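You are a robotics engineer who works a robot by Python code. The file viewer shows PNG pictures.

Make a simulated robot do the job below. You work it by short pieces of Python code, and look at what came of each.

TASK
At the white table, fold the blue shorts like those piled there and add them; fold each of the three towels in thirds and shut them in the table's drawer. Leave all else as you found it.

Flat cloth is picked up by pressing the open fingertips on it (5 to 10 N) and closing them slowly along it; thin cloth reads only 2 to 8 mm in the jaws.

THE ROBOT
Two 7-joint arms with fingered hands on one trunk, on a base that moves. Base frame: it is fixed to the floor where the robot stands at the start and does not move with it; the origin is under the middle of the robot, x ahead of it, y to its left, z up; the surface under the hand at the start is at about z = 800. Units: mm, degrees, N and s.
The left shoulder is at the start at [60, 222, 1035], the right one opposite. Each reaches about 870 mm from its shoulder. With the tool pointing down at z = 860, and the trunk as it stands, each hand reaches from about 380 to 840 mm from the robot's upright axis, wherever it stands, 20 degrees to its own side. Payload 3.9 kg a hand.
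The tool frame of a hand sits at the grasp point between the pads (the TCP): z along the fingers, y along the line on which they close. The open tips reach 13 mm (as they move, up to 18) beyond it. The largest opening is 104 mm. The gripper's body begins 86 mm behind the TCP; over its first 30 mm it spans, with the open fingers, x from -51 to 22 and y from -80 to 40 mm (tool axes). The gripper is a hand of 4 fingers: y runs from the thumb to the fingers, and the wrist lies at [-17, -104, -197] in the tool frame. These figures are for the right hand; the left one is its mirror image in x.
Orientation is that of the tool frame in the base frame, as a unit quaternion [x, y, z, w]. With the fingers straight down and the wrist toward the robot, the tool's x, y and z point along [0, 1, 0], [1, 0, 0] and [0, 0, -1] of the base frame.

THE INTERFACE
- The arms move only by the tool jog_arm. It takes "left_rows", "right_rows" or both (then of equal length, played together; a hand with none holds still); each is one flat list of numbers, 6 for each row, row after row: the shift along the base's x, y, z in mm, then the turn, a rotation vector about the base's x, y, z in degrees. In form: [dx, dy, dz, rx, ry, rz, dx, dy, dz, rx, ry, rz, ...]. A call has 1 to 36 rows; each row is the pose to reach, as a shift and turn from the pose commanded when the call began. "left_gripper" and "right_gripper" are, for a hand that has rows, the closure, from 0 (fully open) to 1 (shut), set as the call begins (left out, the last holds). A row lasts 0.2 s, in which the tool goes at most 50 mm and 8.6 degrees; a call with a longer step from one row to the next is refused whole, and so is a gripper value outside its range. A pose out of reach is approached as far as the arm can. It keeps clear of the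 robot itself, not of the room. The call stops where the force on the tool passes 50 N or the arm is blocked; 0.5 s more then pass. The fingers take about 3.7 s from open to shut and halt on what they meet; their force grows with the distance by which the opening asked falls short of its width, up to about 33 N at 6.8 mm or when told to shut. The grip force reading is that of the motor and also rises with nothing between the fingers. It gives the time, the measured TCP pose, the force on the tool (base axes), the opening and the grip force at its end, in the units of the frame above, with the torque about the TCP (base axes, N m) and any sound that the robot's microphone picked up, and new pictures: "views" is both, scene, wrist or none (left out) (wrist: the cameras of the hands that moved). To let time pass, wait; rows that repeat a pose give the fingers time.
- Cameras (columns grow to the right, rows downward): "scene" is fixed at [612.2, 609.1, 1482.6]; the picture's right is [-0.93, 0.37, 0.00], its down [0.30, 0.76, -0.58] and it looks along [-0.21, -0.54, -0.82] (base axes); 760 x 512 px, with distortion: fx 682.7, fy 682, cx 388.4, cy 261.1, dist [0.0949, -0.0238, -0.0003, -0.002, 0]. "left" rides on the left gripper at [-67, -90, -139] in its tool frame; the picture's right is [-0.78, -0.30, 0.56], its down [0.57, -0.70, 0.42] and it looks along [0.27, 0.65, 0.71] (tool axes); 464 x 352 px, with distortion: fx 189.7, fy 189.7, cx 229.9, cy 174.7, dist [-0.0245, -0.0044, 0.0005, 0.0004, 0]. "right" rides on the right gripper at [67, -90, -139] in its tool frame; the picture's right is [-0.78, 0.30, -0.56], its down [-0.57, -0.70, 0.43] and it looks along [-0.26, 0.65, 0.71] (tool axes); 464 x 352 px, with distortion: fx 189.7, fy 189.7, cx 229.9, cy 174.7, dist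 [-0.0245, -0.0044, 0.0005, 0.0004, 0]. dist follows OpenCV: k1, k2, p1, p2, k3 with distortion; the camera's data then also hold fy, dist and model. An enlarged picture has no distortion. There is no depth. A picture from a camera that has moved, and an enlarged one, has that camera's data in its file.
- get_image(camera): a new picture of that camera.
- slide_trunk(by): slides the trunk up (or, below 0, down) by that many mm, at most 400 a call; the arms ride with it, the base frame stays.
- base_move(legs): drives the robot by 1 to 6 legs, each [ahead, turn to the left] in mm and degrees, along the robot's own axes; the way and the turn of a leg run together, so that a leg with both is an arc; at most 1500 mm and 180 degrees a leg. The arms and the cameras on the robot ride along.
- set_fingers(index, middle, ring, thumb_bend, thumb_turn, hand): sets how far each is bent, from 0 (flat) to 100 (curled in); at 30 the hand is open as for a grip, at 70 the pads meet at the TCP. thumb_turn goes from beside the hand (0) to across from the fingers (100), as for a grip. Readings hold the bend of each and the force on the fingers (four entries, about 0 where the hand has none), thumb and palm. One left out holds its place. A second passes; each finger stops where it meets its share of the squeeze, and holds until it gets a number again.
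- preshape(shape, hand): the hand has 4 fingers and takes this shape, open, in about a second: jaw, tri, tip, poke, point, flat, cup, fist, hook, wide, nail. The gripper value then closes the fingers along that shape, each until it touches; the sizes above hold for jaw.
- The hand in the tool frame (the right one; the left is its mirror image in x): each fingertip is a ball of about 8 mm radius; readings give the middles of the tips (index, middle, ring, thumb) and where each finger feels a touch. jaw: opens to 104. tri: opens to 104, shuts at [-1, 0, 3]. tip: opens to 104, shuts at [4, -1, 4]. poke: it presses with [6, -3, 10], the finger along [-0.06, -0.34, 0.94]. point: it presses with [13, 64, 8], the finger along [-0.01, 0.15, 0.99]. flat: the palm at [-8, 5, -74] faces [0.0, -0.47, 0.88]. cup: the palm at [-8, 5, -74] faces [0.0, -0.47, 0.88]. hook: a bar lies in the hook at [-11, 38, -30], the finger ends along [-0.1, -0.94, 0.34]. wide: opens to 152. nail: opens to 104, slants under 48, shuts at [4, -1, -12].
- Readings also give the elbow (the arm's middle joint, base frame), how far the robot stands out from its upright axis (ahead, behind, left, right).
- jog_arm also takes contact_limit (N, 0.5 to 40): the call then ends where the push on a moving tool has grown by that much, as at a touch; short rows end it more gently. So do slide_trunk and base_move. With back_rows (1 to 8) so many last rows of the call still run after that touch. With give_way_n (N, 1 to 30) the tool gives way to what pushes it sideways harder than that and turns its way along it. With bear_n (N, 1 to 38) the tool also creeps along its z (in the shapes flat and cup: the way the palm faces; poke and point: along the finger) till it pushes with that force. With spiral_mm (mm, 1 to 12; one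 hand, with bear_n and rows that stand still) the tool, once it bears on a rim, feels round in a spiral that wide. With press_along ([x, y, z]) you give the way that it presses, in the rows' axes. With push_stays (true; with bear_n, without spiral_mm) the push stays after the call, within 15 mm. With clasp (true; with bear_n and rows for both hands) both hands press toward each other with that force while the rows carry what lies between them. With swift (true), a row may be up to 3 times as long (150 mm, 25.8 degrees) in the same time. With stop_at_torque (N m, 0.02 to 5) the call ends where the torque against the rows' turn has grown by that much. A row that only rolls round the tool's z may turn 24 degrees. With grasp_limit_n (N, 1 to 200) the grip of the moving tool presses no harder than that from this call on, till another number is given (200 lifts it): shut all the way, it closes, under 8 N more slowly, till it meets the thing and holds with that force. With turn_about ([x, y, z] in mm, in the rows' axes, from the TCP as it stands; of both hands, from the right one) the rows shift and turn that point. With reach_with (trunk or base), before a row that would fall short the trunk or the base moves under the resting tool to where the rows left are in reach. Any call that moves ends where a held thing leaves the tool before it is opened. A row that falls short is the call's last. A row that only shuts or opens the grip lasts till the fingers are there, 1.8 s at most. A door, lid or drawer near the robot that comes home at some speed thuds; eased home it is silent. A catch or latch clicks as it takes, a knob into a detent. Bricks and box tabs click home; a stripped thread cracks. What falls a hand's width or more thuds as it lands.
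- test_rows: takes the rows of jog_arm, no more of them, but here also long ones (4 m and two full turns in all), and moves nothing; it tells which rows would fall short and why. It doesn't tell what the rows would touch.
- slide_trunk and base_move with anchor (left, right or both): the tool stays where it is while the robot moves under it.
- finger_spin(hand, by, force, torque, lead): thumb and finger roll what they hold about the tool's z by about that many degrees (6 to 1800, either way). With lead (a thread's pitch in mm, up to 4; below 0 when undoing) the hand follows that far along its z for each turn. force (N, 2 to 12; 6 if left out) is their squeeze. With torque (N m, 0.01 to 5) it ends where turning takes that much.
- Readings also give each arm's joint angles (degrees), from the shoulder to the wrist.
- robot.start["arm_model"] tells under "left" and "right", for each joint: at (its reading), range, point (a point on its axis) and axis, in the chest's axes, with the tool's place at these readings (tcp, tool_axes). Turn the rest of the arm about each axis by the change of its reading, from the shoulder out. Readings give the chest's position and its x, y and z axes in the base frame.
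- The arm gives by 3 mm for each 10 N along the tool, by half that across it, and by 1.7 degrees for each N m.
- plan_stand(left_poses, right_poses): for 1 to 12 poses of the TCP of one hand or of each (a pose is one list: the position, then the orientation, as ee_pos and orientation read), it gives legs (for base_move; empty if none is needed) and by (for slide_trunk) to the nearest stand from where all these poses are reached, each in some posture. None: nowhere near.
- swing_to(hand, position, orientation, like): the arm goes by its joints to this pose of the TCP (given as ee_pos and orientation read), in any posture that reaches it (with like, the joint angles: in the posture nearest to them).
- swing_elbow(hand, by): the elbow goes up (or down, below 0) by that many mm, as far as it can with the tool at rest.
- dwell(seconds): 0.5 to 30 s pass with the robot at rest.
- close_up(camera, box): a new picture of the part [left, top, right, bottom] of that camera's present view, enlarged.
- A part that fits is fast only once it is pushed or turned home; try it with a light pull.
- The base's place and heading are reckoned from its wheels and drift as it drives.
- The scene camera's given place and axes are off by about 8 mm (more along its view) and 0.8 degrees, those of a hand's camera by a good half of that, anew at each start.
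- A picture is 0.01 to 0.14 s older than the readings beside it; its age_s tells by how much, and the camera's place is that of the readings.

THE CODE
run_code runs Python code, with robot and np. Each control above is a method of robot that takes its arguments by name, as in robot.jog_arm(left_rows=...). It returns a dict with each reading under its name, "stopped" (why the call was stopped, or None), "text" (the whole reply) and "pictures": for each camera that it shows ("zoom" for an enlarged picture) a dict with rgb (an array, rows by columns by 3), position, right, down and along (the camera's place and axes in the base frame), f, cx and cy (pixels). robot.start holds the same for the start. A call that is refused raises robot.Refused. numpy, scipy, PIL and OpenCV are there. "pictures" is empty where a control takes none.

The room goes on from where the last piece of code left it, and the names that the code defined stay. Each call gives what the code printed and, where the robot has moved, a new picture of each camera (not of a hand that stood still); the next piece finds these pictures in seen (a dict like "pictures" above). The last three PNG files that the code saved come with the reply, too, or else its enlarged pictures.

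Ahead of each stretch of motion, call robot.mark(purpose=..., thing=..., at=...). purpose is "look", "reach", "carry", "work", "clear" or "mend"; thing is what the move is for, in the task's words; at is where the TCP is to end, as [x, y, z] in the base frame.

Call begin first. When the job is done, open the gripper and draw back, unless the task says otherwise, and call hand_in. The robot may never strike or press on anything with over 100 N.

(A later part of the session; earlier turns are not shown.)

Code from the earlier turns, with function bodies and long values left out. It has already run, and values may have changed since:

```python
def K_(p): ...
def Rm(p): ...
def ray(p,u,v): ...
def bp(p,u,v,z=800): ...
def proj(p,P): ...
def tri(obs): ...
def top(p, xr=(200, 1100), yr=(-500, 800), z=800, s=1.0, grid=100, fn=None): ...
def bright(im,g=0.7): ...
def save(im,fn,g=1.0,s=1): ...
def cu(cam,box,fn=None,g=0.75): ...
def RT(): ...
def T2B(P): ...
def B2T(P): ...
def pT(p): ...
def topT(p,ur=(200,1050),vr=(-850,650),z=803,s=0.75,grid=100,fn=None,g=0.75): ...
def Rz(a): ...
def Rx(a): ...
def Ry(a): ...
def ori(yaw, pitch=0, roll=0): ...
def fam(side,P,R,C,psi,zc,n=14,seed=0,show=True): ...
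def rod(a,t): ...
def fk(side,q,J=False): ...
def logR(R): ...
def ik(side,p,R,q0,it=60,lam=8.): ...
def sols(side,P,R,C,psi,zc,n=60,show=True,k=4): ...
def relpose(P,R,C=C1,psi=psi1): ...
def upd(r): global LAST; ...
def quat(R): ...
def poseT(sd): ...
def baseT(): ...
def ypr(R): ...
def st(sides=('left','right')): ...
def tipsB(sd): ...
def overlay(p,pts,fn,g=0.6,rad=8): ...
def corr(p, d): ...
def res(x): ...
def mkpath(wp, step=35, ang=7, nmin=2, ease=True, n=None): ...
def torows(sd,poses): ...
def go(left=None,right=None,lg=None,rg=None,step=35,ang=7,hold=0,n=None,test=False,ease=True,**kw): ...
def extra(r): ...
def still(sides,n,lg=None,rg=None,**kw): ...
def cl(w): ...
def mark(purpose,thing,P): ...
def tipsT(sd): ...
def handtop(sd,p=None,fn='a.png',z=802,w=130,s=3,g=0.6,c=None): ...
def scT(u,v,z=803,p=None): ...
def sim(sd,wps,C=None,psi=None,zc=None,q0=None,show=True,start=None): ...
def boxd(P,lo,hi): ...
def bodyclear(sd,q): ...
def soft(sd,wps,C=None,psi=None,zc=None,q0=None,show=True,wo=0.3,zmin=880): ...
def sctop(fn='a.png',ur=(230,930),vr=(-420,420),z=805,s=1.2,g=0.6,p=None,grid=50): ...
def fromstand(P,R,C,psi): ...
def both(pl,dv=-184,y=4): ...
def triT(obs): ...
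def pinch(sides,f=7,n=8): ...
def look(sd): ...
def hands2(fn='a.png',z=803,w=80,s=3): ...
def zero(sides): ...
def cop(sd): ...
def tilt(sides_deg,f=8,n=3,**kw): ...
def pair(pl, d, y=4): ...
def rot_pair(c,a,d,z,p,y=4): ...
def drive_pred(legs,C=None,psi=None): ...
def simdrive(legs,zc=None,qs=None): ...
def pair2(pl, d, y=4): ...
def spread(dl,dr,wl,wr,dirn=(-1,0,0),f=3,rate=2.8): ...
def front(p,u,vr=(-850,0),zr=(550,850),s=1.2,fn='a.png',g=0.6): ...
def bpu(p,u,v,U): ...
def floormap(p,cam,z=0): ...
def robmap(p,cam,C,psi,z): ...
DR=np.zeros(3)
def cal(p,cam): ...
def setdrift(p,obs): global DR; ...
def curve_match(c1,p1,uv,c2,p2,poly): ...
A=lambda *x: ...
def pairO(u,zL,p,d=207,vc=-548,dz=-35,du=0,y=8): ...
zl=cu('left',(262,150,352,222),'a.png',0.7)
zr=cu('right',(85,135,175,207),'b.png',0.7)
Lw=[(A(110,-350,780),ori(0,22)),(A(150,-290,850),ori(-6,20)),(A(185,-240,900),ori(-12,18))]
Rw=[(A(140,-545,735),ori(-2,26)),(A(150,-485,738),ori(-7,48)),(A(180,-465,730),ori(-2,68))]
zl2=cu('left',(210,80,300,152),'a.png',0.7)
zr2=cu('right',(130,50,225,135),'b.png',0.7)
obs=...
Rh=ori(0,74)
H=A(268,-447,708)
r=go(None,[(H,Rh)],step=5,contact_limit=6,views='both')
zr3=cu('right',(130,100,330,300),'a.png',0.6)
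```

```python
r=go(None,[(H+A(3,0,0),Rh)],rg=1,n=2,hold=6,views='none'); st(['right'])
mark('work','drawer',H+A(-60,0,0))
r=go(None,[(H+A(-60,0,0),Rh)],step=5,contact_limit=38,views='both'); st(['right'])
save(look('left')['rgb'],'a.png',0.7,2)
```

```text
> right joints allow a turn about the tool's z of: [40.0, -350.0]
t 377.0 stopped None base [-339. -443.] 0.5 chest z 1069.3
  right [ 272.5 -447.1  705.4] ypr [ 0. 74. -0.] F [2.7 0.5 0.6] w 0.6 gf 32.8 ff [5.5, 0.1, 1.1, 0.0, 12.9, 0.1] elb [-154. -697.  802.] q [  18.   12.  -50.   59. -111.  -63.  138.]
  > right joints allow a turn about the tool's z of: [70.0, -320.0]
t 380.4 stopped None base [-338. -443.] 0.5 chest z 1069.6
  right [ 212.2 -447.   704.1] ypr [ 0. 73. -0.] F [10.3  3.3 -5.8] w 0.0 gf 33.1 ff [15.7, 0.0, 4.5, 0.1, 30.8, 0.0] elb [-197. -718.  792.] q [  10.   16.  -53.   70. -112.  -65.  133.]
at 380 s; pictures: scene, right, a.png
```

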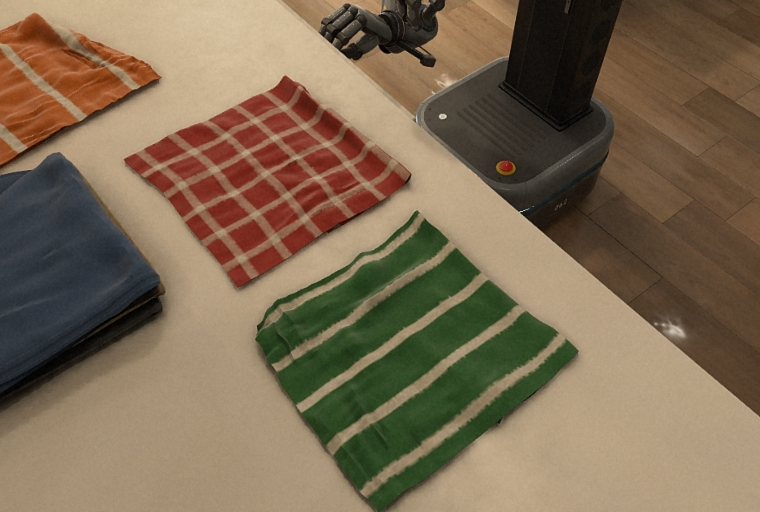

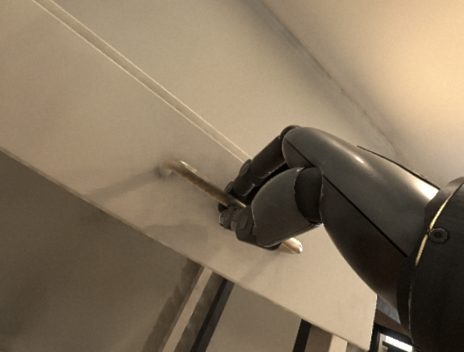

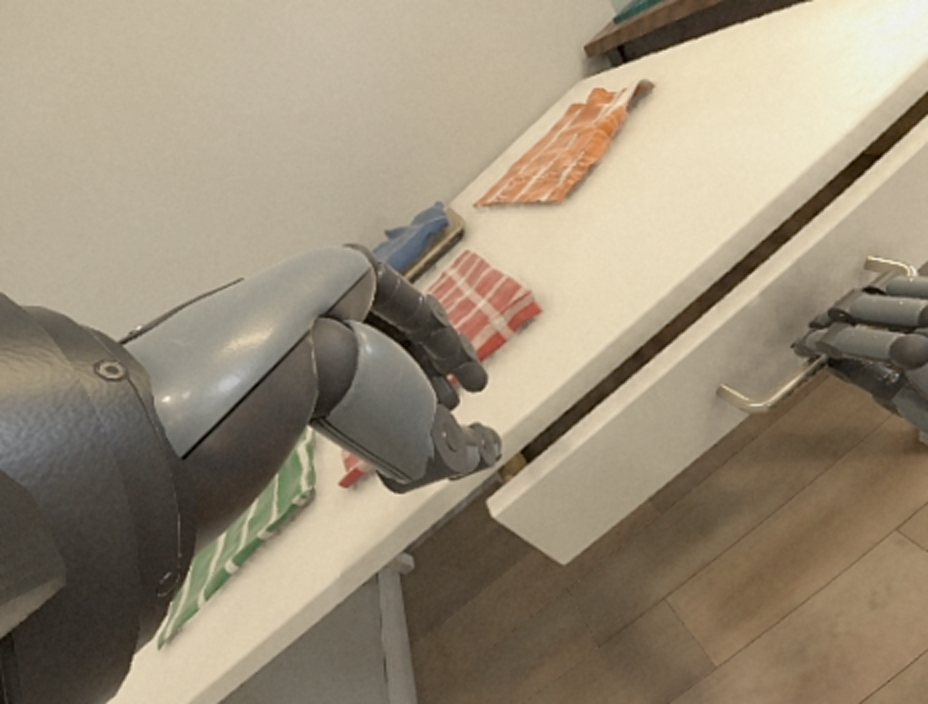

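```python
P0,R0_=poseT('right')
mark('work','drawer',A(-45,-447,706))
r=go(None,[(A(-45,-447,706),Rh)],step=8,contact_limit=10,give_way_n=4,views='both'); st(['right'])
pl_=look('left'); save(pl_['rgb'],'a.png',0.7,2)
```

```text
> right joints allow a turn about the tool's z of: [60.0, -100.0]
t 391.2 stopped None base [-339. -443.] 0.5 chest z 1069.6
  right [ -44.1 -445.2  703.8] ypr [-3. 76.  2.] F [10.3 -3.4  0.5] w 0.0 gf 33.0 ff [6.1, 0.2, 5.5, 0.1, 32.0, 0.1] elb [-331. -759.  802.] q [ -14.   25.  -70.   88. -124.  -87.  126.]
at 391 s; pictures: scene, right, a.png
```

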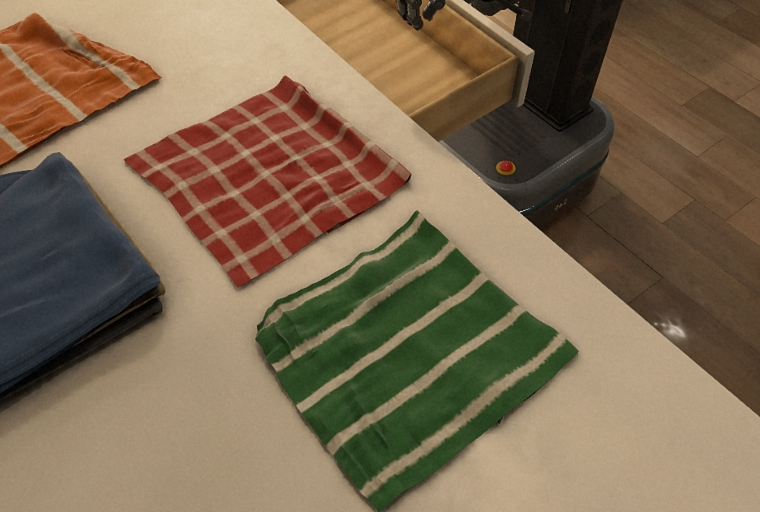

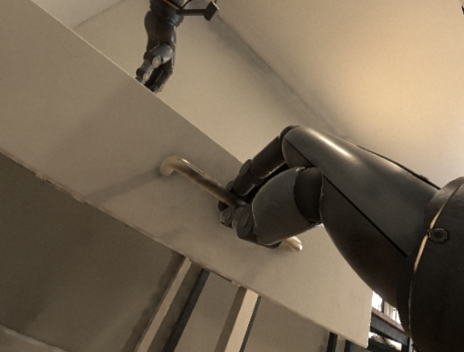

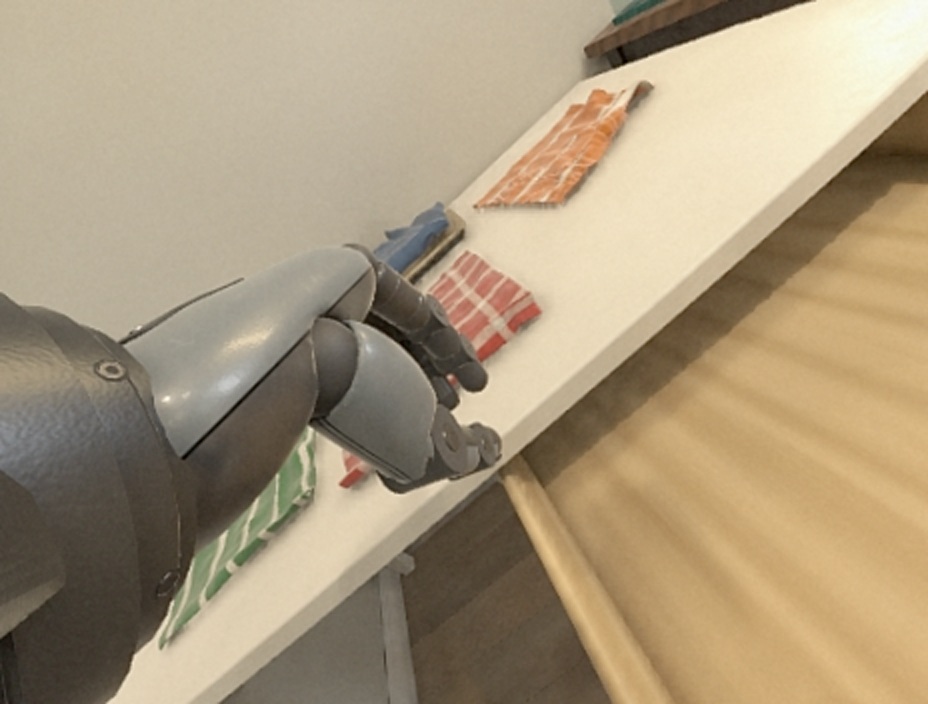

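```python
zs=cu('scene',(270,0,550,160),'a.png',0.7)
Lc=cal(pl_,'left')
for z in (745,750): print('left wall top',z,[B2T(bp(Lc,x/2,y/2,z)).round().tolist() for x,y in [(500,475),(615,700),(525,455),(672,700)]])
for z in (660,670,680): print('right floor edge',z,[B2T(bp(Lc,x/2,y/2,z)).round().tolist() for x,y in [(866,154),(926,157)]])
print('table edge',[B2T(bp(Lc,x/2,y/2,801)).round().tolist() for x,y in [(520,425),(920,72)]])
```

```text
left wall top 745 [[287.0, -193.0, 745.0], [116.0, -192.0, 745.0], [286.0, -222.0, 745.0], [103.0, -218.0, 745.0]]
left wall top 750 [[283.0, -194.0, 750.0], [115.0, -193.0, 750.0], [282.0, -223.0, 750.0], [102.0, -219.0, 750.0]]
right floor edge 660 [[366.0, -722.0, 660.0], [308.0, -719.0, 660.0]]
right floor edge 670 [[356.0, -709.0, 670.0], [301.0, -706.0, 670.0]]
right floor edge 680 [[347.0, -696.0, 680.0], [293.0, -693.0, 680.0]]
table edge [[260.0, -243.0, 801.0], [256.0, -630.0, 801.0]]
at 391 s; pictures: a.png
```

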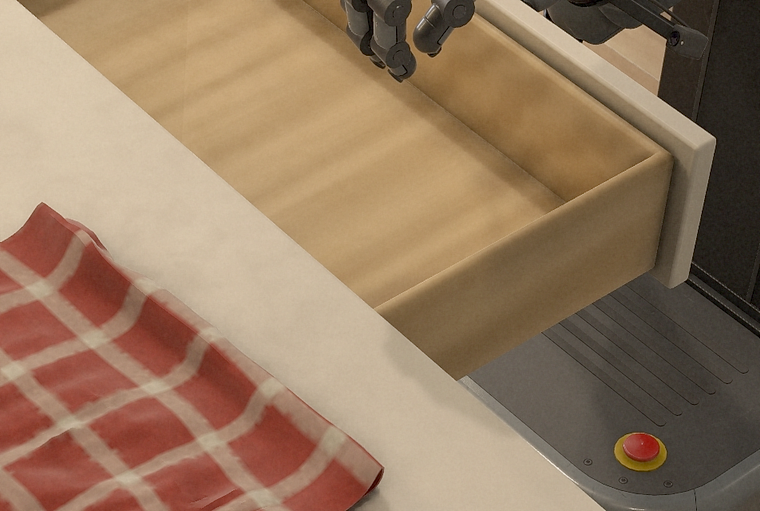

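```python
print(DR)
z2=cu('scene',(385,0,455,47),None); overlay(cal(z2,'scene'),list(tipsB('left')),'a.png',0.6)
S=cal(zs,'scene')
for z in (740,750,760): print('box corner top outer',z,B2T(bp(S,672,152,z)).round(),'inner',B2T(bp(S,657,154,z)).round(),'wall far',B2T(bp(S,378,310,z)).round(),'front wall right',B2T(bp(S,476,13,z)).round())
for z in (660,670,680): print('box bottom',z,B2T(bp(S,655,267,z)).round(),B2T(bp(S,462,378,z)).round(),'floor/front',B2T(bp(S,566,200,z)).round(),B2T(bp(S,410,80,z)).round(),B2T(bp(S,305,2,z)).round())
print('panel top',B2T(bp(S,716,137,765)).round(),B2T(bp(S,694,152,765)).round(),'bottom',B2T(bp(S,688,281,655)).round())
print('table edge',B2T(bp(S,20,2,801)).round(),B2T(bp(S,595,508,801)).round())
```

```text
[11.1 -4.4  0. ]
box corner top outer 740 [ -25. -211.  740.] inner [ -16. -216.  740.] wall far [ 216. -212.  740.] front wall right [ -24. -402.  740.]
box corner top outer 750 [ -14. -203.  750.] inner [  -6. -207.  750.] wall far [ 223. -204.  750.] front wall right [ -13. -391.  750.]
box corner top outer 760 [  -4. -195.  760.] inner [   5. -199.  760.] wall far [ 230. -196.  760.] front wall right [  -3. -380.  760.]
box bottom 660 [ -14. -199.  660.] [ 156. -198.  660.] floor/front [ -13. -286.  660.] [ -14. -456.  660.] [ -12. -580.  660.]
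box bottom 670 [  -4. -191.  670.] [ 163. -191.  670.] floor/front [  -4. -278.  670.] [  -5. -446.  670.] [  -3. -568.  670.]
box bottom 680 [   5. -184.  680.] [ 170. -183.  680.] floor/front [   5. -269.  680.] [   4. -435.  680.] [   6. -556.  680.]
panel top [ -31. -184.  765.] [ -10. -182.  765.] bottom [ -26. -179.  655.]
table edge [ 259. -522.  801.] [264.  18. 801.]
at 391 s; pictures: a.png
```

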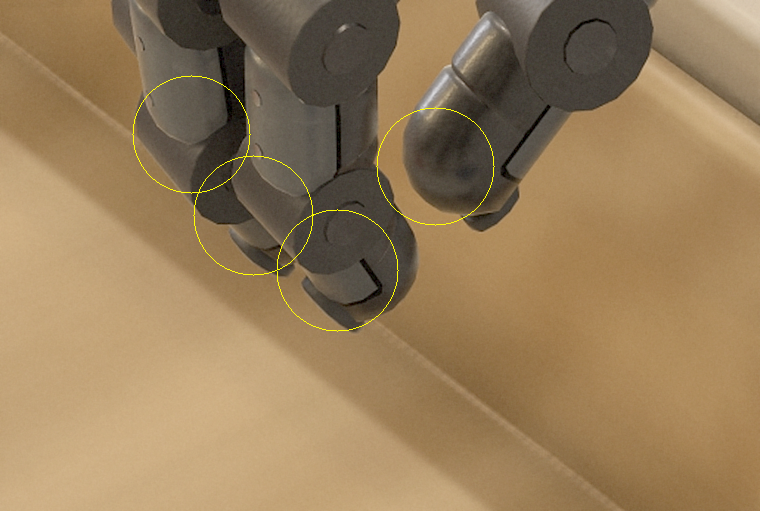

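```python
q=sim('right',[(A(-82,-446,714),ori(-3,76))]); print(bodyclear('right',q).min())
Rw=[(A(40,-480,890),ori(-4,58)),(A(200,-540,900),ori(-2,30)),(A(400,-660,890),ori(10,8))]
Lw=[(A(230,-270,1010),ori(-8,14)),(A(300,-330,960),ori(-4,10)),(A(380,-445,890),ori(4,6))]
qr=sim('right',Rw,zc=1220,q0=q); print(bodyclear('right',qr).min()); ql=sim('left',Lw,zc=1220)
print(drive_pred([(275,-3)]))
C=A(-64,-448)
for ps in (-2.5,):
    ql2=sim('left',[(A(661,-452,815),ori(4,0)),(A(661,-452,990),ori(4,10))],C=C,psi=ps,zc=1220,q0=ql); qr2=sim('right',[(A(691,-670,815),ori(12,0)),(A(691,-670,990),ori(12,10))],C=C,psi=ps,zc=1220,q0=qr)
```

```text
right [ -82. -446.  714.] [-3. 76. -0.] [ -18.   25.  -72.   89. -126.  -91.  122.] err 0 0 elb [-353. -757.  807.] wr(rob) [  40.   -9. -409.]
8.559953218786724
right [  40. -480.  890.] [-4. 58. -0.] [ -16.   29.  -61.  108. -102.  -67.  108.] err 0 0 elb [-337. -782.  962.] wr(rob) [ 156.  -40. -314.]
right [ 200. -540.  900.] [-2. 30. -0.] [ -2.  22. -41. 116. -39. -56.  61.] err 0 0 elb [-254. -758.  945.] wr(rob) [ 348. -110. -202.]
right [ 400. -660.  890.] [10.  8.  0.] [ 37.  34. -32.  77.  31. -52.  24.] err 0 0 elb [ -63. -791. 1046.] wr(rob) [ 610. -262. -150.]
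204.59194667675212
left [ 230. -270. 1010.] [-8. 14.  0.] [ 25.  60. -36. 130.  24. -68.  56.] err 0 0 elb [-148.   15. 1094.] wr(rob) [425. 206. -45.]
left [ 300. -330.  960.] [-4. 10.  0.] [ 39.  43. -48. 108.  19. -70.  58.] err 0 0 elb [ -74.  -58. 1068.] wr(rob) [504. 135. -85.]
left [ 380. -445.  890.] [4. 6. 0.] [ 55.  15. -58.  66.  16. -66.  67.] err 0 0 elb [  -8. -207. 1074.] wr(rob) [ 593.    1. -145.]
(array([ -64., -448.]), np.float64(-2.5))
left [ 661. -452.  815.] [ 4. -0.  0.] [ 54.  12. -59.  52.  20. -58.  65.] err 0 0 elb [ 273. -244. 1066.] wr(rob) [ 619.   32. -209.]
left [ 661. -452.  990.] [ 4. 10.  0.] [ 57.  23. -52.  79.  17. -76.  66.] err 0 0 elb [ 289. -195. 1097.] wr(rob) [587.  29. -55.]
right [ 691. -670.  815.] [12. -0.  0.] [ 51.  23. -39.  47.  42. -46.  10.] err 0 0 elb [ 248. -740. 1071.] wr(rob) [ 667. -231. -208.]
right [ 691. -670.  990.] [12. 10.  0.] [ 48.  35. -31.  78.  38. -59.  19.] err 0 0 elb [ 230. -802. 1086.] wr(rob) [ 636. -239.  -55.]
at 391 s; pictures: none, as the robot has not moved
```

```python
Pn,Rn=poseT('right')
r=go(None,[(A(-76,-450,708),ori(-2,72)),(A(-80,-470,760),ori(-2,64)),(A(-60,-490,810),ori(-2,58))],step=15,test=True)
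r=go(None,[(A(-76,-450,708),ori(-2,72))],step=15,test=True)
```

```text
12 rows: every row is in reach
right fingertips at the last pose, as now bent (base frame): [[76.0, -479.0, 812.0], [78.0, -497.0, 809.0], [83.0, -515.0, 815.0], [72.0, -488.0, 807.0]]
4 rows: every row is in reach
right fingertips at the last pose, as now bent (base frame): [[49.0, -445.0, 712.0], [52.0, -463.0, 708.0], [55.0, -481.0, 714.0], [46.0, -454.0, 705.0]]
at 391 s; pictures: scene
```

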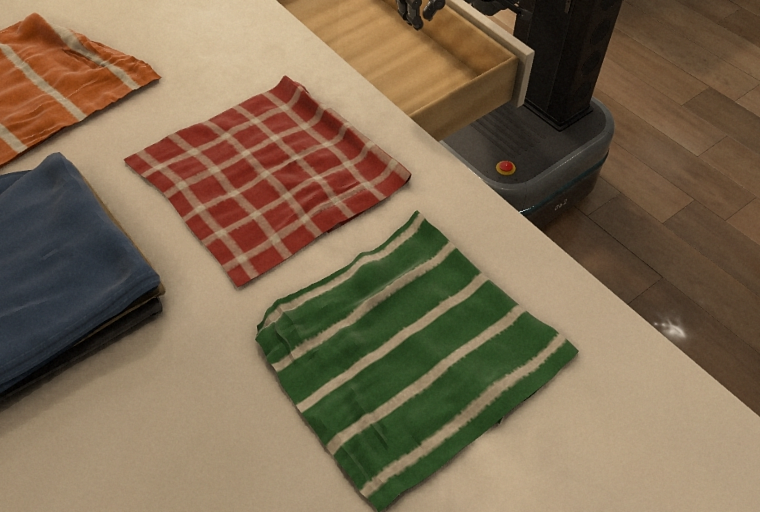

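```python
mark('clear','drawer',A(-80,-450,865))
still(['right'],4,rg=cl(36)); st(['right'])
r=go(None,[(A(-80,-450,712),ori(-2,72))],step=14,views='both'); st(['right'])
zr3=cu('right',(130,100,330,300),'a.png',0.6)
```

```text
> right joints allow a turn about the tool's z of: [60.0, -90.0]
t 394.8 stopped None base [-339. -443.] 0.5 chest z 1069.5
  right [ -43.5 -444.8  703. ] ypr [-2. 76.  2.] F [-3.9 -0.3  0.2] w 34.6 gf 0.1 ff [4.2, 0.1, 0.1, 0.0, 0.1, 0.0] elb [-330. -758.  801.] q [ -14.   25.  -70.   87. -124.  -87.  126.]
  > right joints allow a turn about the tool's z of: [70.0, -90.0]
t 395.9 stopped None base [-338. -443.] 0.5 chest z 1069.5
  right [ -86.6 -447.8  713.1] ypr [-2. 72. -0.] F [ 0.2 -0.1  0. ] w 34.2 gf 0.0 ff [0.0, 0.0, 0.0, 0.1, 0.1, 0.1] elb [-358. -767.  813.] q [ -19.   27.  -73.   93. -124.  -88.  121.]
at 396 s; pictures: scene, right, a.png
```

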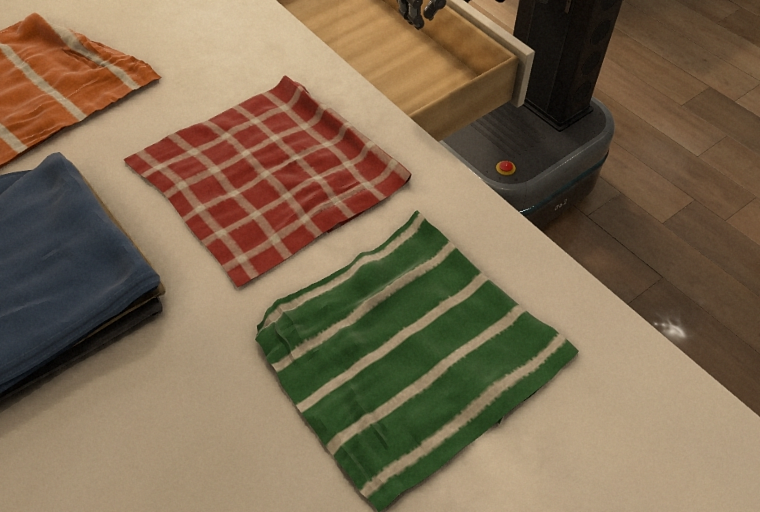

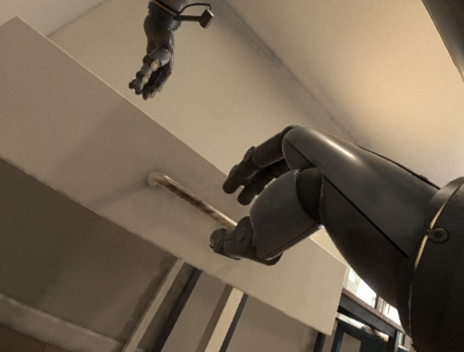

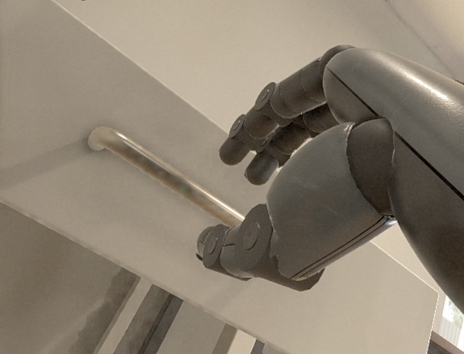

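```python
mark('reach','orange towel',A(670,-660,890))
r=upd(robot.slide_trunk(by=155)); extra(r); st()
Rw=[(A(40,-480,900),ori(-4,56)),(A(200,-540,905),ori(-2,30)),(A(370,-655,895),ori(12,8))]
Lw=[(A(230,-270,1020),ori(-8,14)),(A(290,-330,965),ori(-2,10)),(A(345,-435,895),ori(6,8))]
r=go(Lw,Rw,test=True)
```

```text
t 398.4 stopped None base [-339. -443.] 0.5 chest z 1224.2
  left [ 185.4 -239.6 1053.5] ypr [-12.  18.  -0.] F [0.2 0.  0.2] w 18.6 gf 0.1 ff [0.0, 0.0, 0.1, 0.0, 0.1, 0.1] elb [-210.   51. 1130.] q [ 10.  71. -20. 141.  29. -61.  54.]
  right [ -85.9 -447.5  868.2] ypr [-2. 72. -0.] F [ 0.2 -0.1  0. ] w 34.2 gf 0.1 ff [0.0, 0.0, 0.0, 0.1, 0.0, 0.0] elb [-360. -767.  968.] q [ -19.   27.  -73.   93. -124.  -88.  121.]
17 rows: every row is in reach
left fingertips at the last pose, as now bent (base frame): [[471.0, -323.0, 894.0], [464.0, -305.0, 894.0], [456.0, -287.0, 898.0], [436.0, -329.0, 890.0]]
right fingertips at the last pose, as now bent (base frame): [[557.0, -506.0, 894.0], [565.0, -524.0, 895.0], [576.0, -542.0, 899.0], [514.0, -539.0, 889.0]]
at 398 s; pictures: scene, right, left
```

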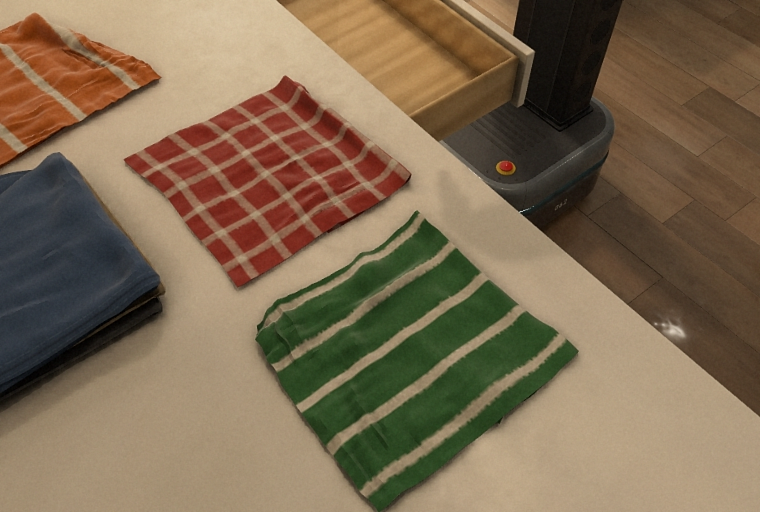

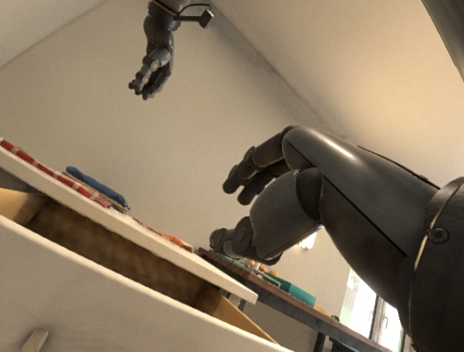

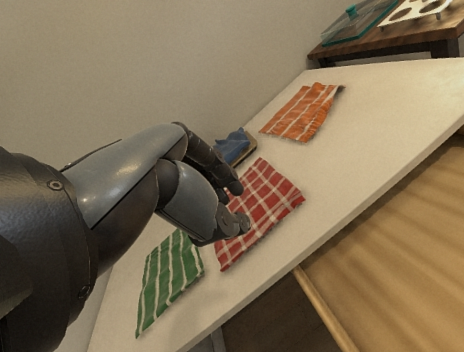

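```python
r=go(Lw,Rw,lg=cl(60),rg=cl(60),views='none')
r=upd(robot.base_move(legs=[[262,-2]])); extra(r); st()
pl_=look('left'); pr_=look('right')
topT(cal(pr_,'right'),(470,900),(-800,-370),806,1.8,50,'b.png',0.7); topT(cal(pl_,'left'),(470,900),(-800,-370),806,1.8,50,'c.png',0.7)
zs=cu('scene',(0,0,260,175),None); overlay(cal(zs,'scene'),list(tipsB('left'))+list(tipsB('right')),'a.png',0.6)
```

```text
> left joints allow a turn about the tool's z of: [110.0, -70.0]
  > right joints allow a turn about the tool's z of: [50.0, -80.0]
t 404.7 stopped None base [ -81. -445.] -1.7 chest z 1224.2
  left [ 602.4 -461.3  895.8] ypr [4. 8. 0.] F [-0.1 -0.4  0.1] w 58.2 gf 0.1 ff [0.0, 0.1, 0.1, 0.1, 0.1, 0.0] elb [ 241. -192. 1057.] q [ 49.  20. -58.  78.   9. -71.  71.]
  right [ 619.8 -682.5  895.9] ypr [10.  8. -0.] F [-0.1  0.3  0.3] w 61.1 gf 0.2 ff [0.0, 0.0, 0.0, 0.1, 0.0, 0.0] elb [ 160. -819. 1041.] q [ 32.  37. -31.  86.  31. -54.  24.]
at 405 s; pictures: scene, right, left, b.png, c.png, a.png
```

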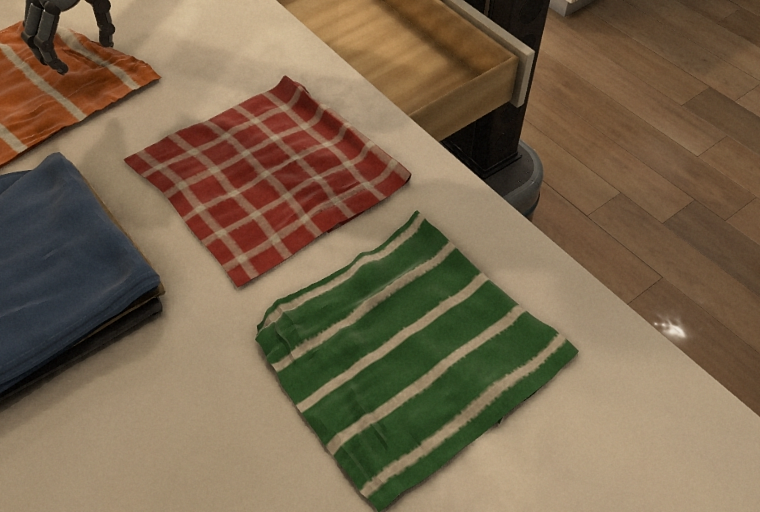

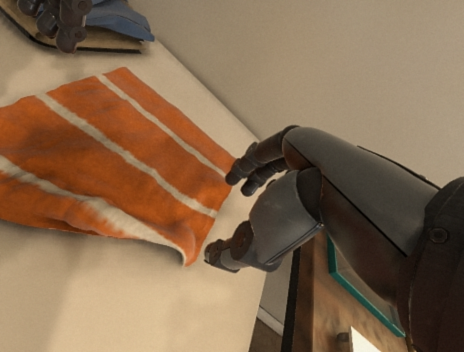

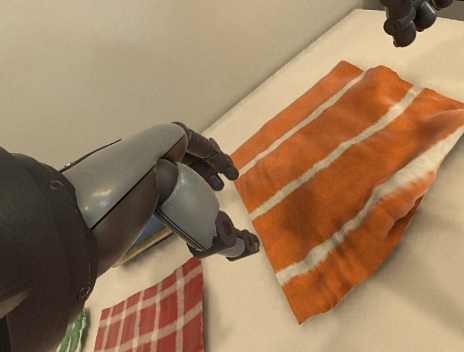

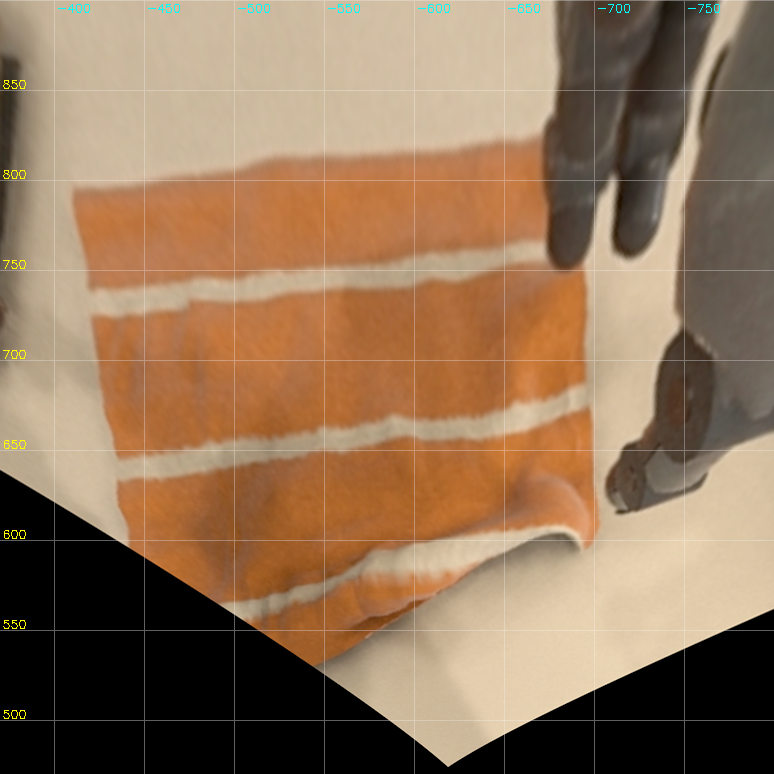

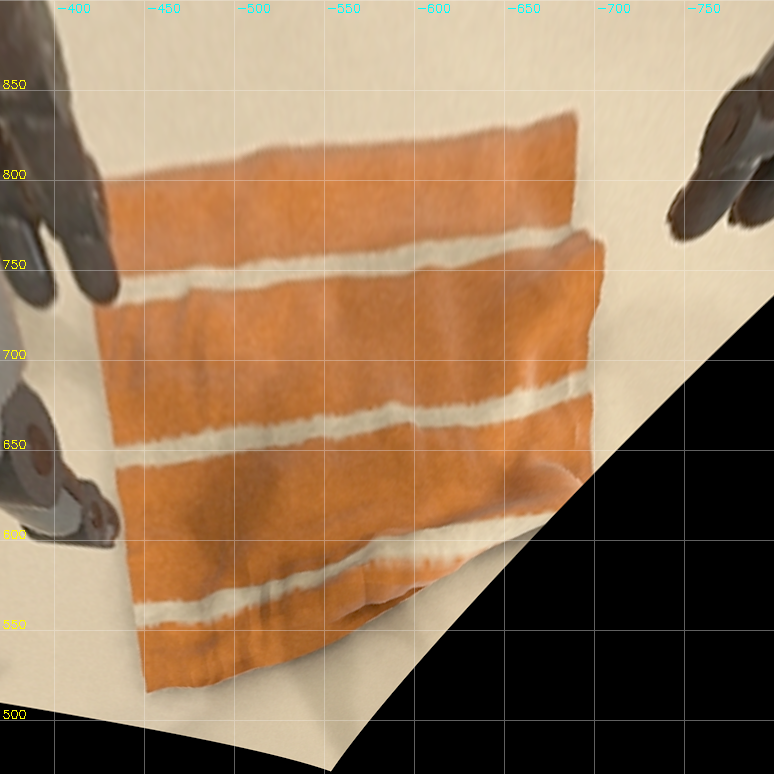

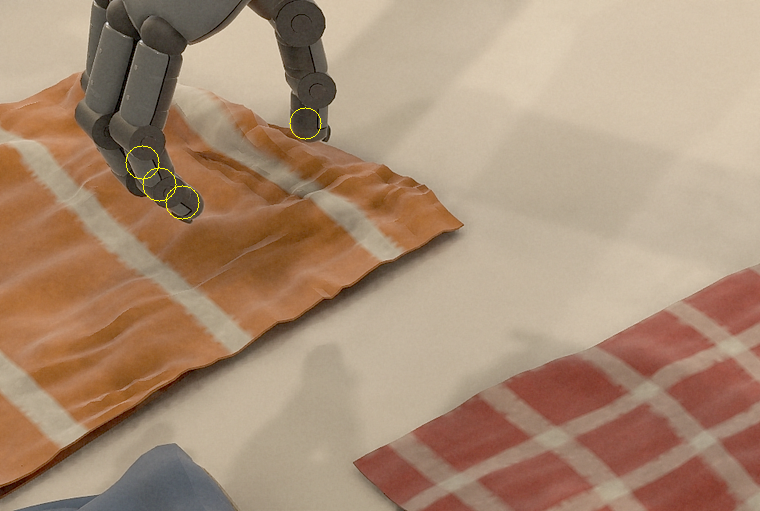

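```python
S2=['left','right']
def pinchB(PL,PR,az,w=72,thing='',y=4,zt=812):
    Rl=ori(az-y,0); Rr=ori(az+y,0)
    mark('reach',thing,A(*PL,816))
    r=go([(A(*PL,865),Rl),(A(*PL,835),Rl)],[(A(*PR,865),Rr),(A(*PR,835),Rr)],lg=cl(w),rg=cl(w),step=25,views='both'); st()
    return Rl,Rr
PLp=(666,-455); PRp=(700,-674)
Rl,Rr=pinchB(PLp,PRp,9,72,'orange towel')
hands2('a.png',804,110,2.4); zs=cu('scene',(0,0,260,175),'b.png',0.6)
```

```text
> left joints allow a turn about the tool's z of: [40.0, -20.0]
  > right joints allow a turn about the tool's z of: [40.0, 0.0]
t 406.3 stopped None base [ -81. -445.] -1.7 chest z 1224.1
  left [ 666.2 -455.   835. ] ypr [ 5. -0. -0.] F [ 0.2 -0.5  0.1] w 70.7 gf 0.1 ff [0.1, 0.0, 0.1, 0.0, 0.1, 0.1] elb [ 262. -275. 1092.] q [ 60.   6. -58.  40.  23. -55.  62.]
  right [ 700.6 -673.3  835. ] ypr [13.  0.  0.] F [-0.1 -0.1  0.3] w 74.2 gf 0.0 ff [0.1, 0.0, 0.1, 0.0, 0.0, 0.0] elb [ 258. -711. 1105.] q [ 58.  20. -38.  34.  49. -44.   1.]
at 406 s; pictures: scene, right, left, a.png, b.png
```

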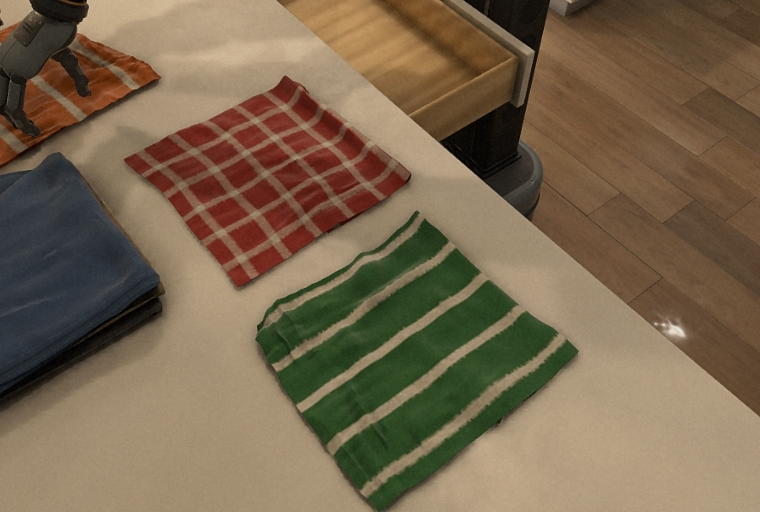

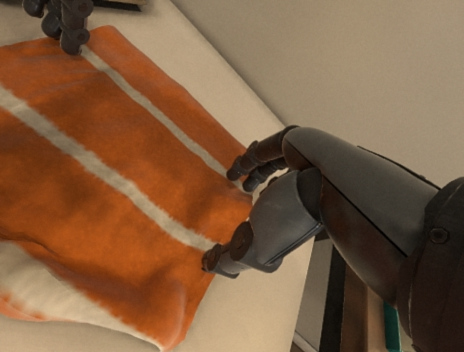

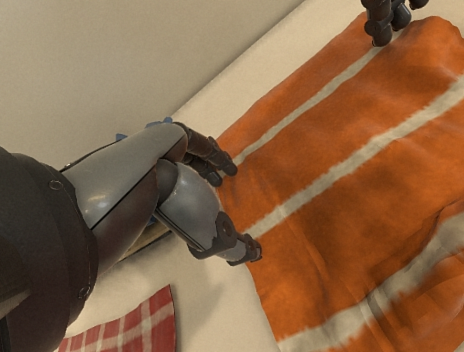

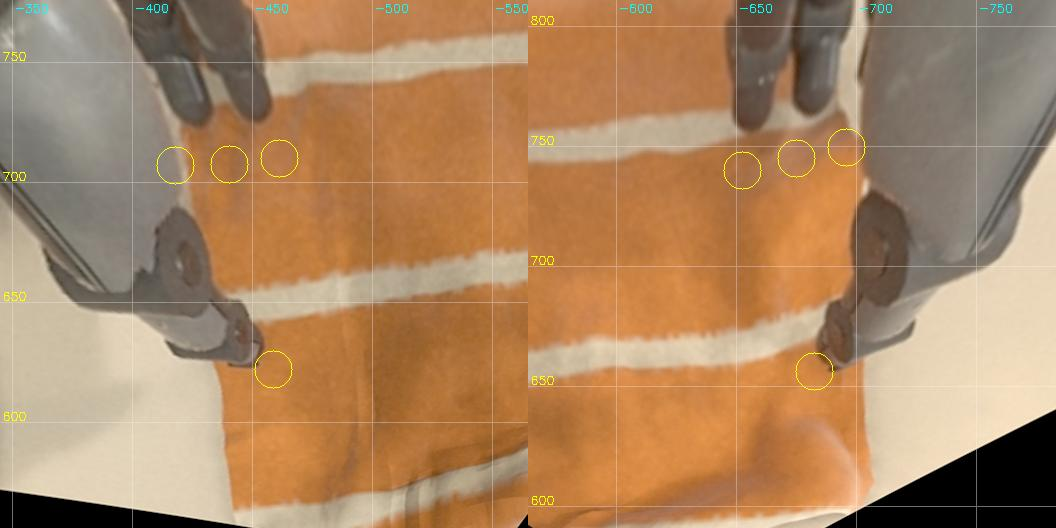

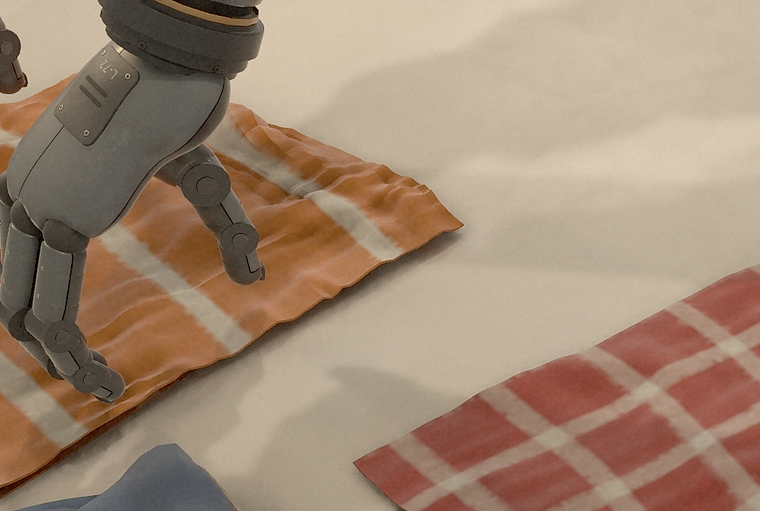

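```python
mark('work','orange towel',A(*PLp,814))
r=go([(A(*PLp,816),Rl)],[(A(699,-672,816),Rr)],step=5,contact_limit=5,views='none'); st()
still(S2,4,bear_n=8); st()
still(S2,12,lg=1,rg=1,bear_n=8,views='both'); st()
zs=cu('scene',(0,0,260,175),'a.png',0.6)
```

```text
> left joints allow a turn about the tool's z of: [40.0, -10.0]
  > right joints allow a turn about the tool's z of: [40.0, 0.0]
t 408.1 stopped None base [ -81. -445.] -1.7 chest z 1224.1
  left [ 666.2 -455.4  816.5] ypr [ 5.  0. -0.] F [0.3 0.1 2.6] w 71.0 gf 0.1 ff [0.1, 0.1, 0.0, 0.0, 0.0, 0.0] elb [ 258. -289. 1091.] q [ 61.   3. -59.  33.  23. -51.  62.]
  right [ 699.  -673.   815.9] ypr [13. -0. -0.] F [0.4 0.4 0.5] w 68.2 gf 7.6 ff [0.0, 0.0, 0.0, 0.0, 0.0, 0.0] elb [ 265. -689. 1114.] q [ 61.  17. -39.  24.  53. -40.  -3.]
  > left joints allow a turn about the tool's z of: [40.0, -10.0]
  > right joints allow a turn about the tool's z of: [40.0, 0.0]
t 409.6 stopped None base [ -81. -445.] -1.7 chest z 1224.2
  left [ 666.3 -455.5  815.7] ypr [5. 1. 0.] F [-0.5 -0.3  7. ] w 71.4 gf 0.1 ff [0.0, 0.1, 0.0, 0.0, 0.0, 0.0] elb [ 258. -296. 1093.] q [ 61.   2. -59.  31.  23. -50.  62.]
  right [ 699.1 -672.4  812.5] ypr [13.  1. -0.] F [-1.2 -0.4  5.9] w 69.1 gf 0.1 ff [0.0, 0.0, 0.1, 0.0, 0.0, 0.0] elb [ 269. -679. 1122.] q [ 64.  16. -47.  19.  62. -36.  -6.]
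  > left joints allow a turn about the tool's z of: [40.0, -10.0]
  > right joints allow a turn about the tool's z of: [40.0, 0.0]
t 415.7 stopped None base [ -81. -445.] -1.7 chest z 1220.7
  left [ 665.7 -455.7  816.4] ypr [5. 0. 0.] F [-0.1 -1.   7.9] w 0.0 gf 32.8 ff [0.1, 0.1, 0.0, 0.0, 0.0, 0.0] elb [ 258. -293. 1090.] q [ 61.   2. -59.  32.  24. -51.  61.]
  right [ 699.1 -671.4  812.9] ypr [13.  0. -0.] F [-2.   1.2  7.8] w 0.0 gf 32.5 ff [0.0, 0.1, 0.0, 0.0, 0.0, 0.0] elb [ 270. -679. 1120.] q [ 64.  16. -48.  19.  64. -37.  -6.]
at 416 s; pictures: scene, right, left, a.png
```

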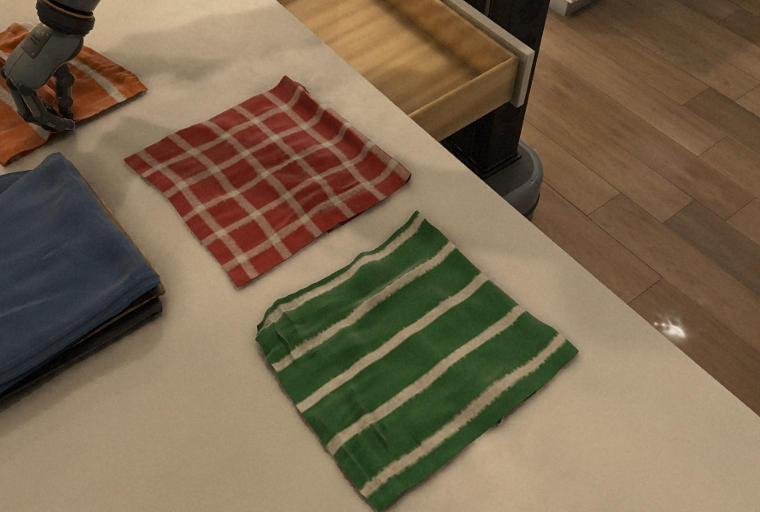

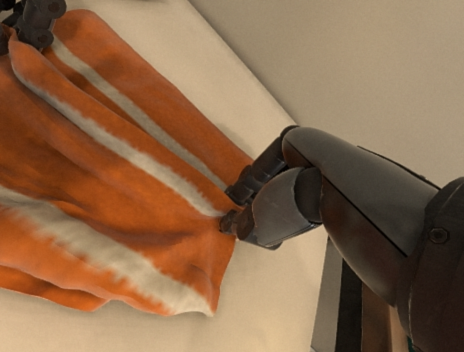

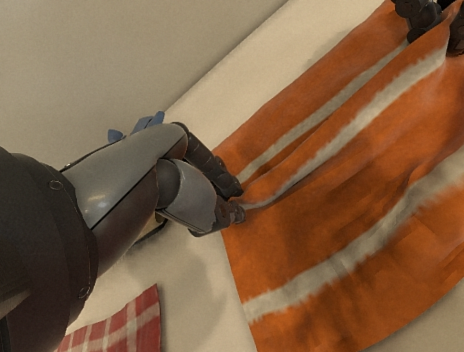

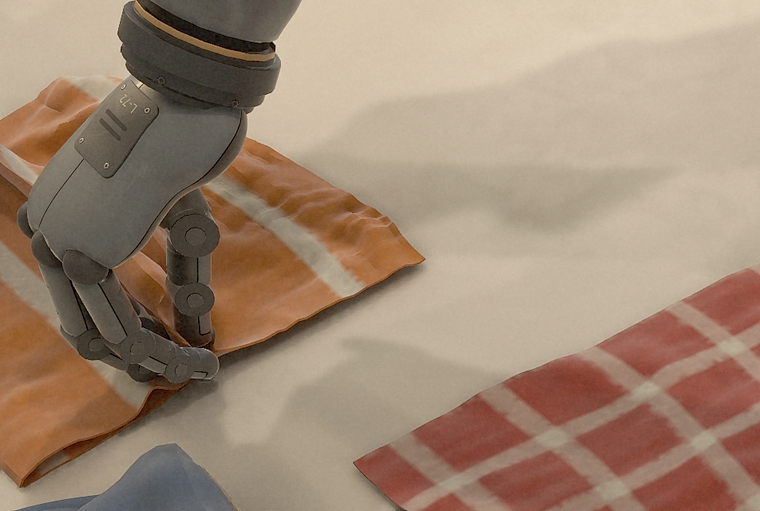

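```python
mark('carry','orange towel',A(650,-458,975))
r=go([(A(664,-458,872),ori(5,3))],[(A(696,-669,872),ori(13,3))],step=10,views='both'); st()
zs=cu('scene',(0,60,150,175),'a.png',0.55)
zr3=cu('right',(0,0,300,300),'b.png',0.7); zl3=cu('left',(180,0,464,300),'c.png',0.7)
```

```text
> left joints allow a turn about the tool's z of: [60.0, -30.0]
  > right joints allow a turn about the tool's z of: [40.0, -20.0]
t 417.7 stopped None base [ -81. -445.] -1.7 chest z 1220.1
  left [ 664.1 -457.5  865.1] ypr [5. 2. 0.] F [ 0.1 -0.2 -0.1] w 0.0 gf 33.9 ff [0.1, 0.0, 0.0, 0.1, 0.0, 0.0] elb [ 263. -255. 1085.] q [ 59.  10. -55.  50.  19. -61.  63.]
  right [ 696.  -670.5  865.4] ypr [13.  3.  0.] F [-0.3  0.2  0. ] w 0.0 gf 32.7 ff [0.0, 0.0, 0.0, 0.0, 0.0, 0.0] elb [ 240. -740. 1080.] q [ 52.  24. -32.  50.  41. -49.   7.]
at 418 s; pictures: scene, right, left, a.png, b.png, c.png
```

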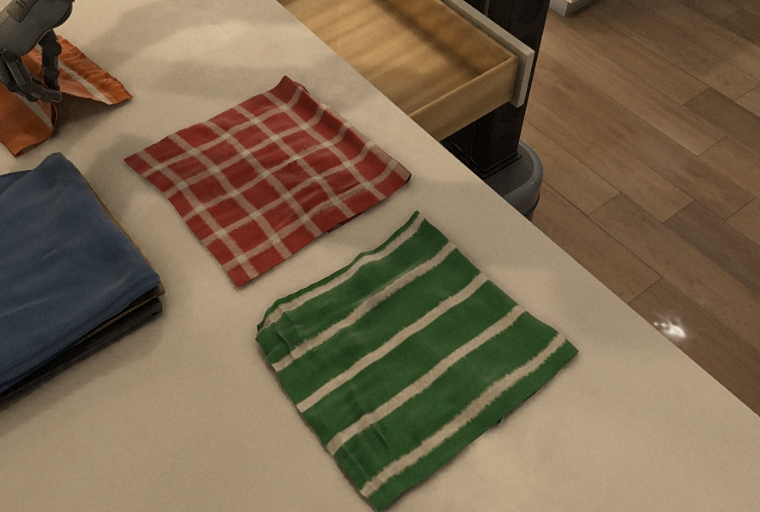

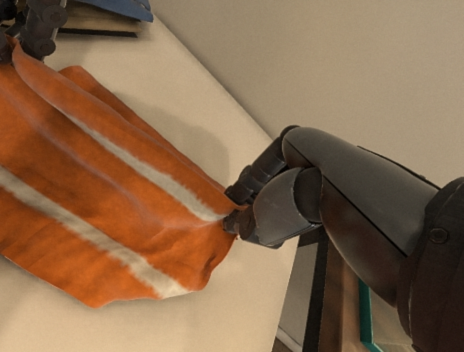

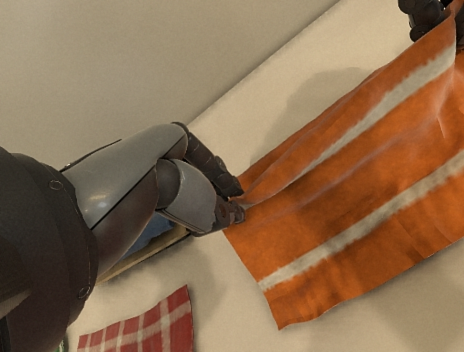

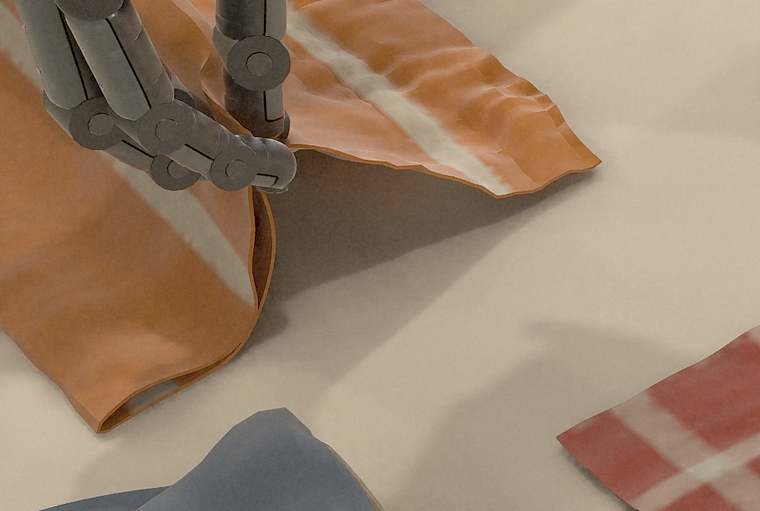

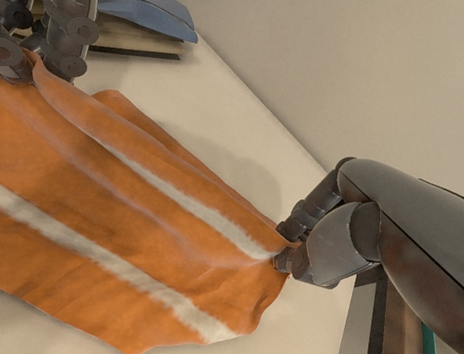

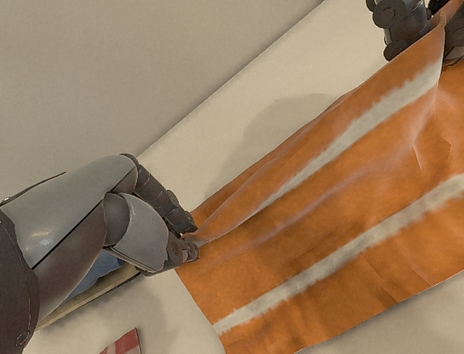

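```python
l1,r1=rot_pair((680,-563),8,214,930,6); l2,r2=rot_pair((620,-520),3,214,985,10)
mark('carry','orange towel',l2[0])
r=go([l1,l2],[r1,r2],step=16,views='both'); st()
zs=cu('scene',(0,0,230,155),'a.png',0.55)
save(r['pictures']['left']['rgb'],'b.png',0.7,2); save(r['pictures']['right']['rgb'],'c.png',0.7,2)
```

```text
> left joints allow a turn about the tool's z of: [120.0, -60.0]
  > right joints allow a turn about the tool's z of: [40.0, -100.0]
t 420.8 stopped None base [ -81. -445.] -1.7 chest z 1220.8
  left [ 614.9 -413.   985.1] ypr [-1. 10.  0.] F [ 0.  -0.6 -0.2] w 0.0 gf 32.8 ff [0.1, 0.0, 0.0, 0.0, 0.0, 0.0] elb [ 245. -149. 1073.] q [ 50.  28. -48.  91.  16. -76.  60.]
  right [ 625.9 -627.   985.2] ypr [ 7. 10. -0.] F [-0.4  0.8  0.2] w 0.0 gf 32.7 ff [0.0, 0.1, 0.0, 0.1, 0.0, 0.1] elb [ 189. -788. 1043.] q [ 38.  31. -27.  93.  23. -68.  30.]
at 421 s; pictures: scene, right, left, a.png, b.png, c.png
```

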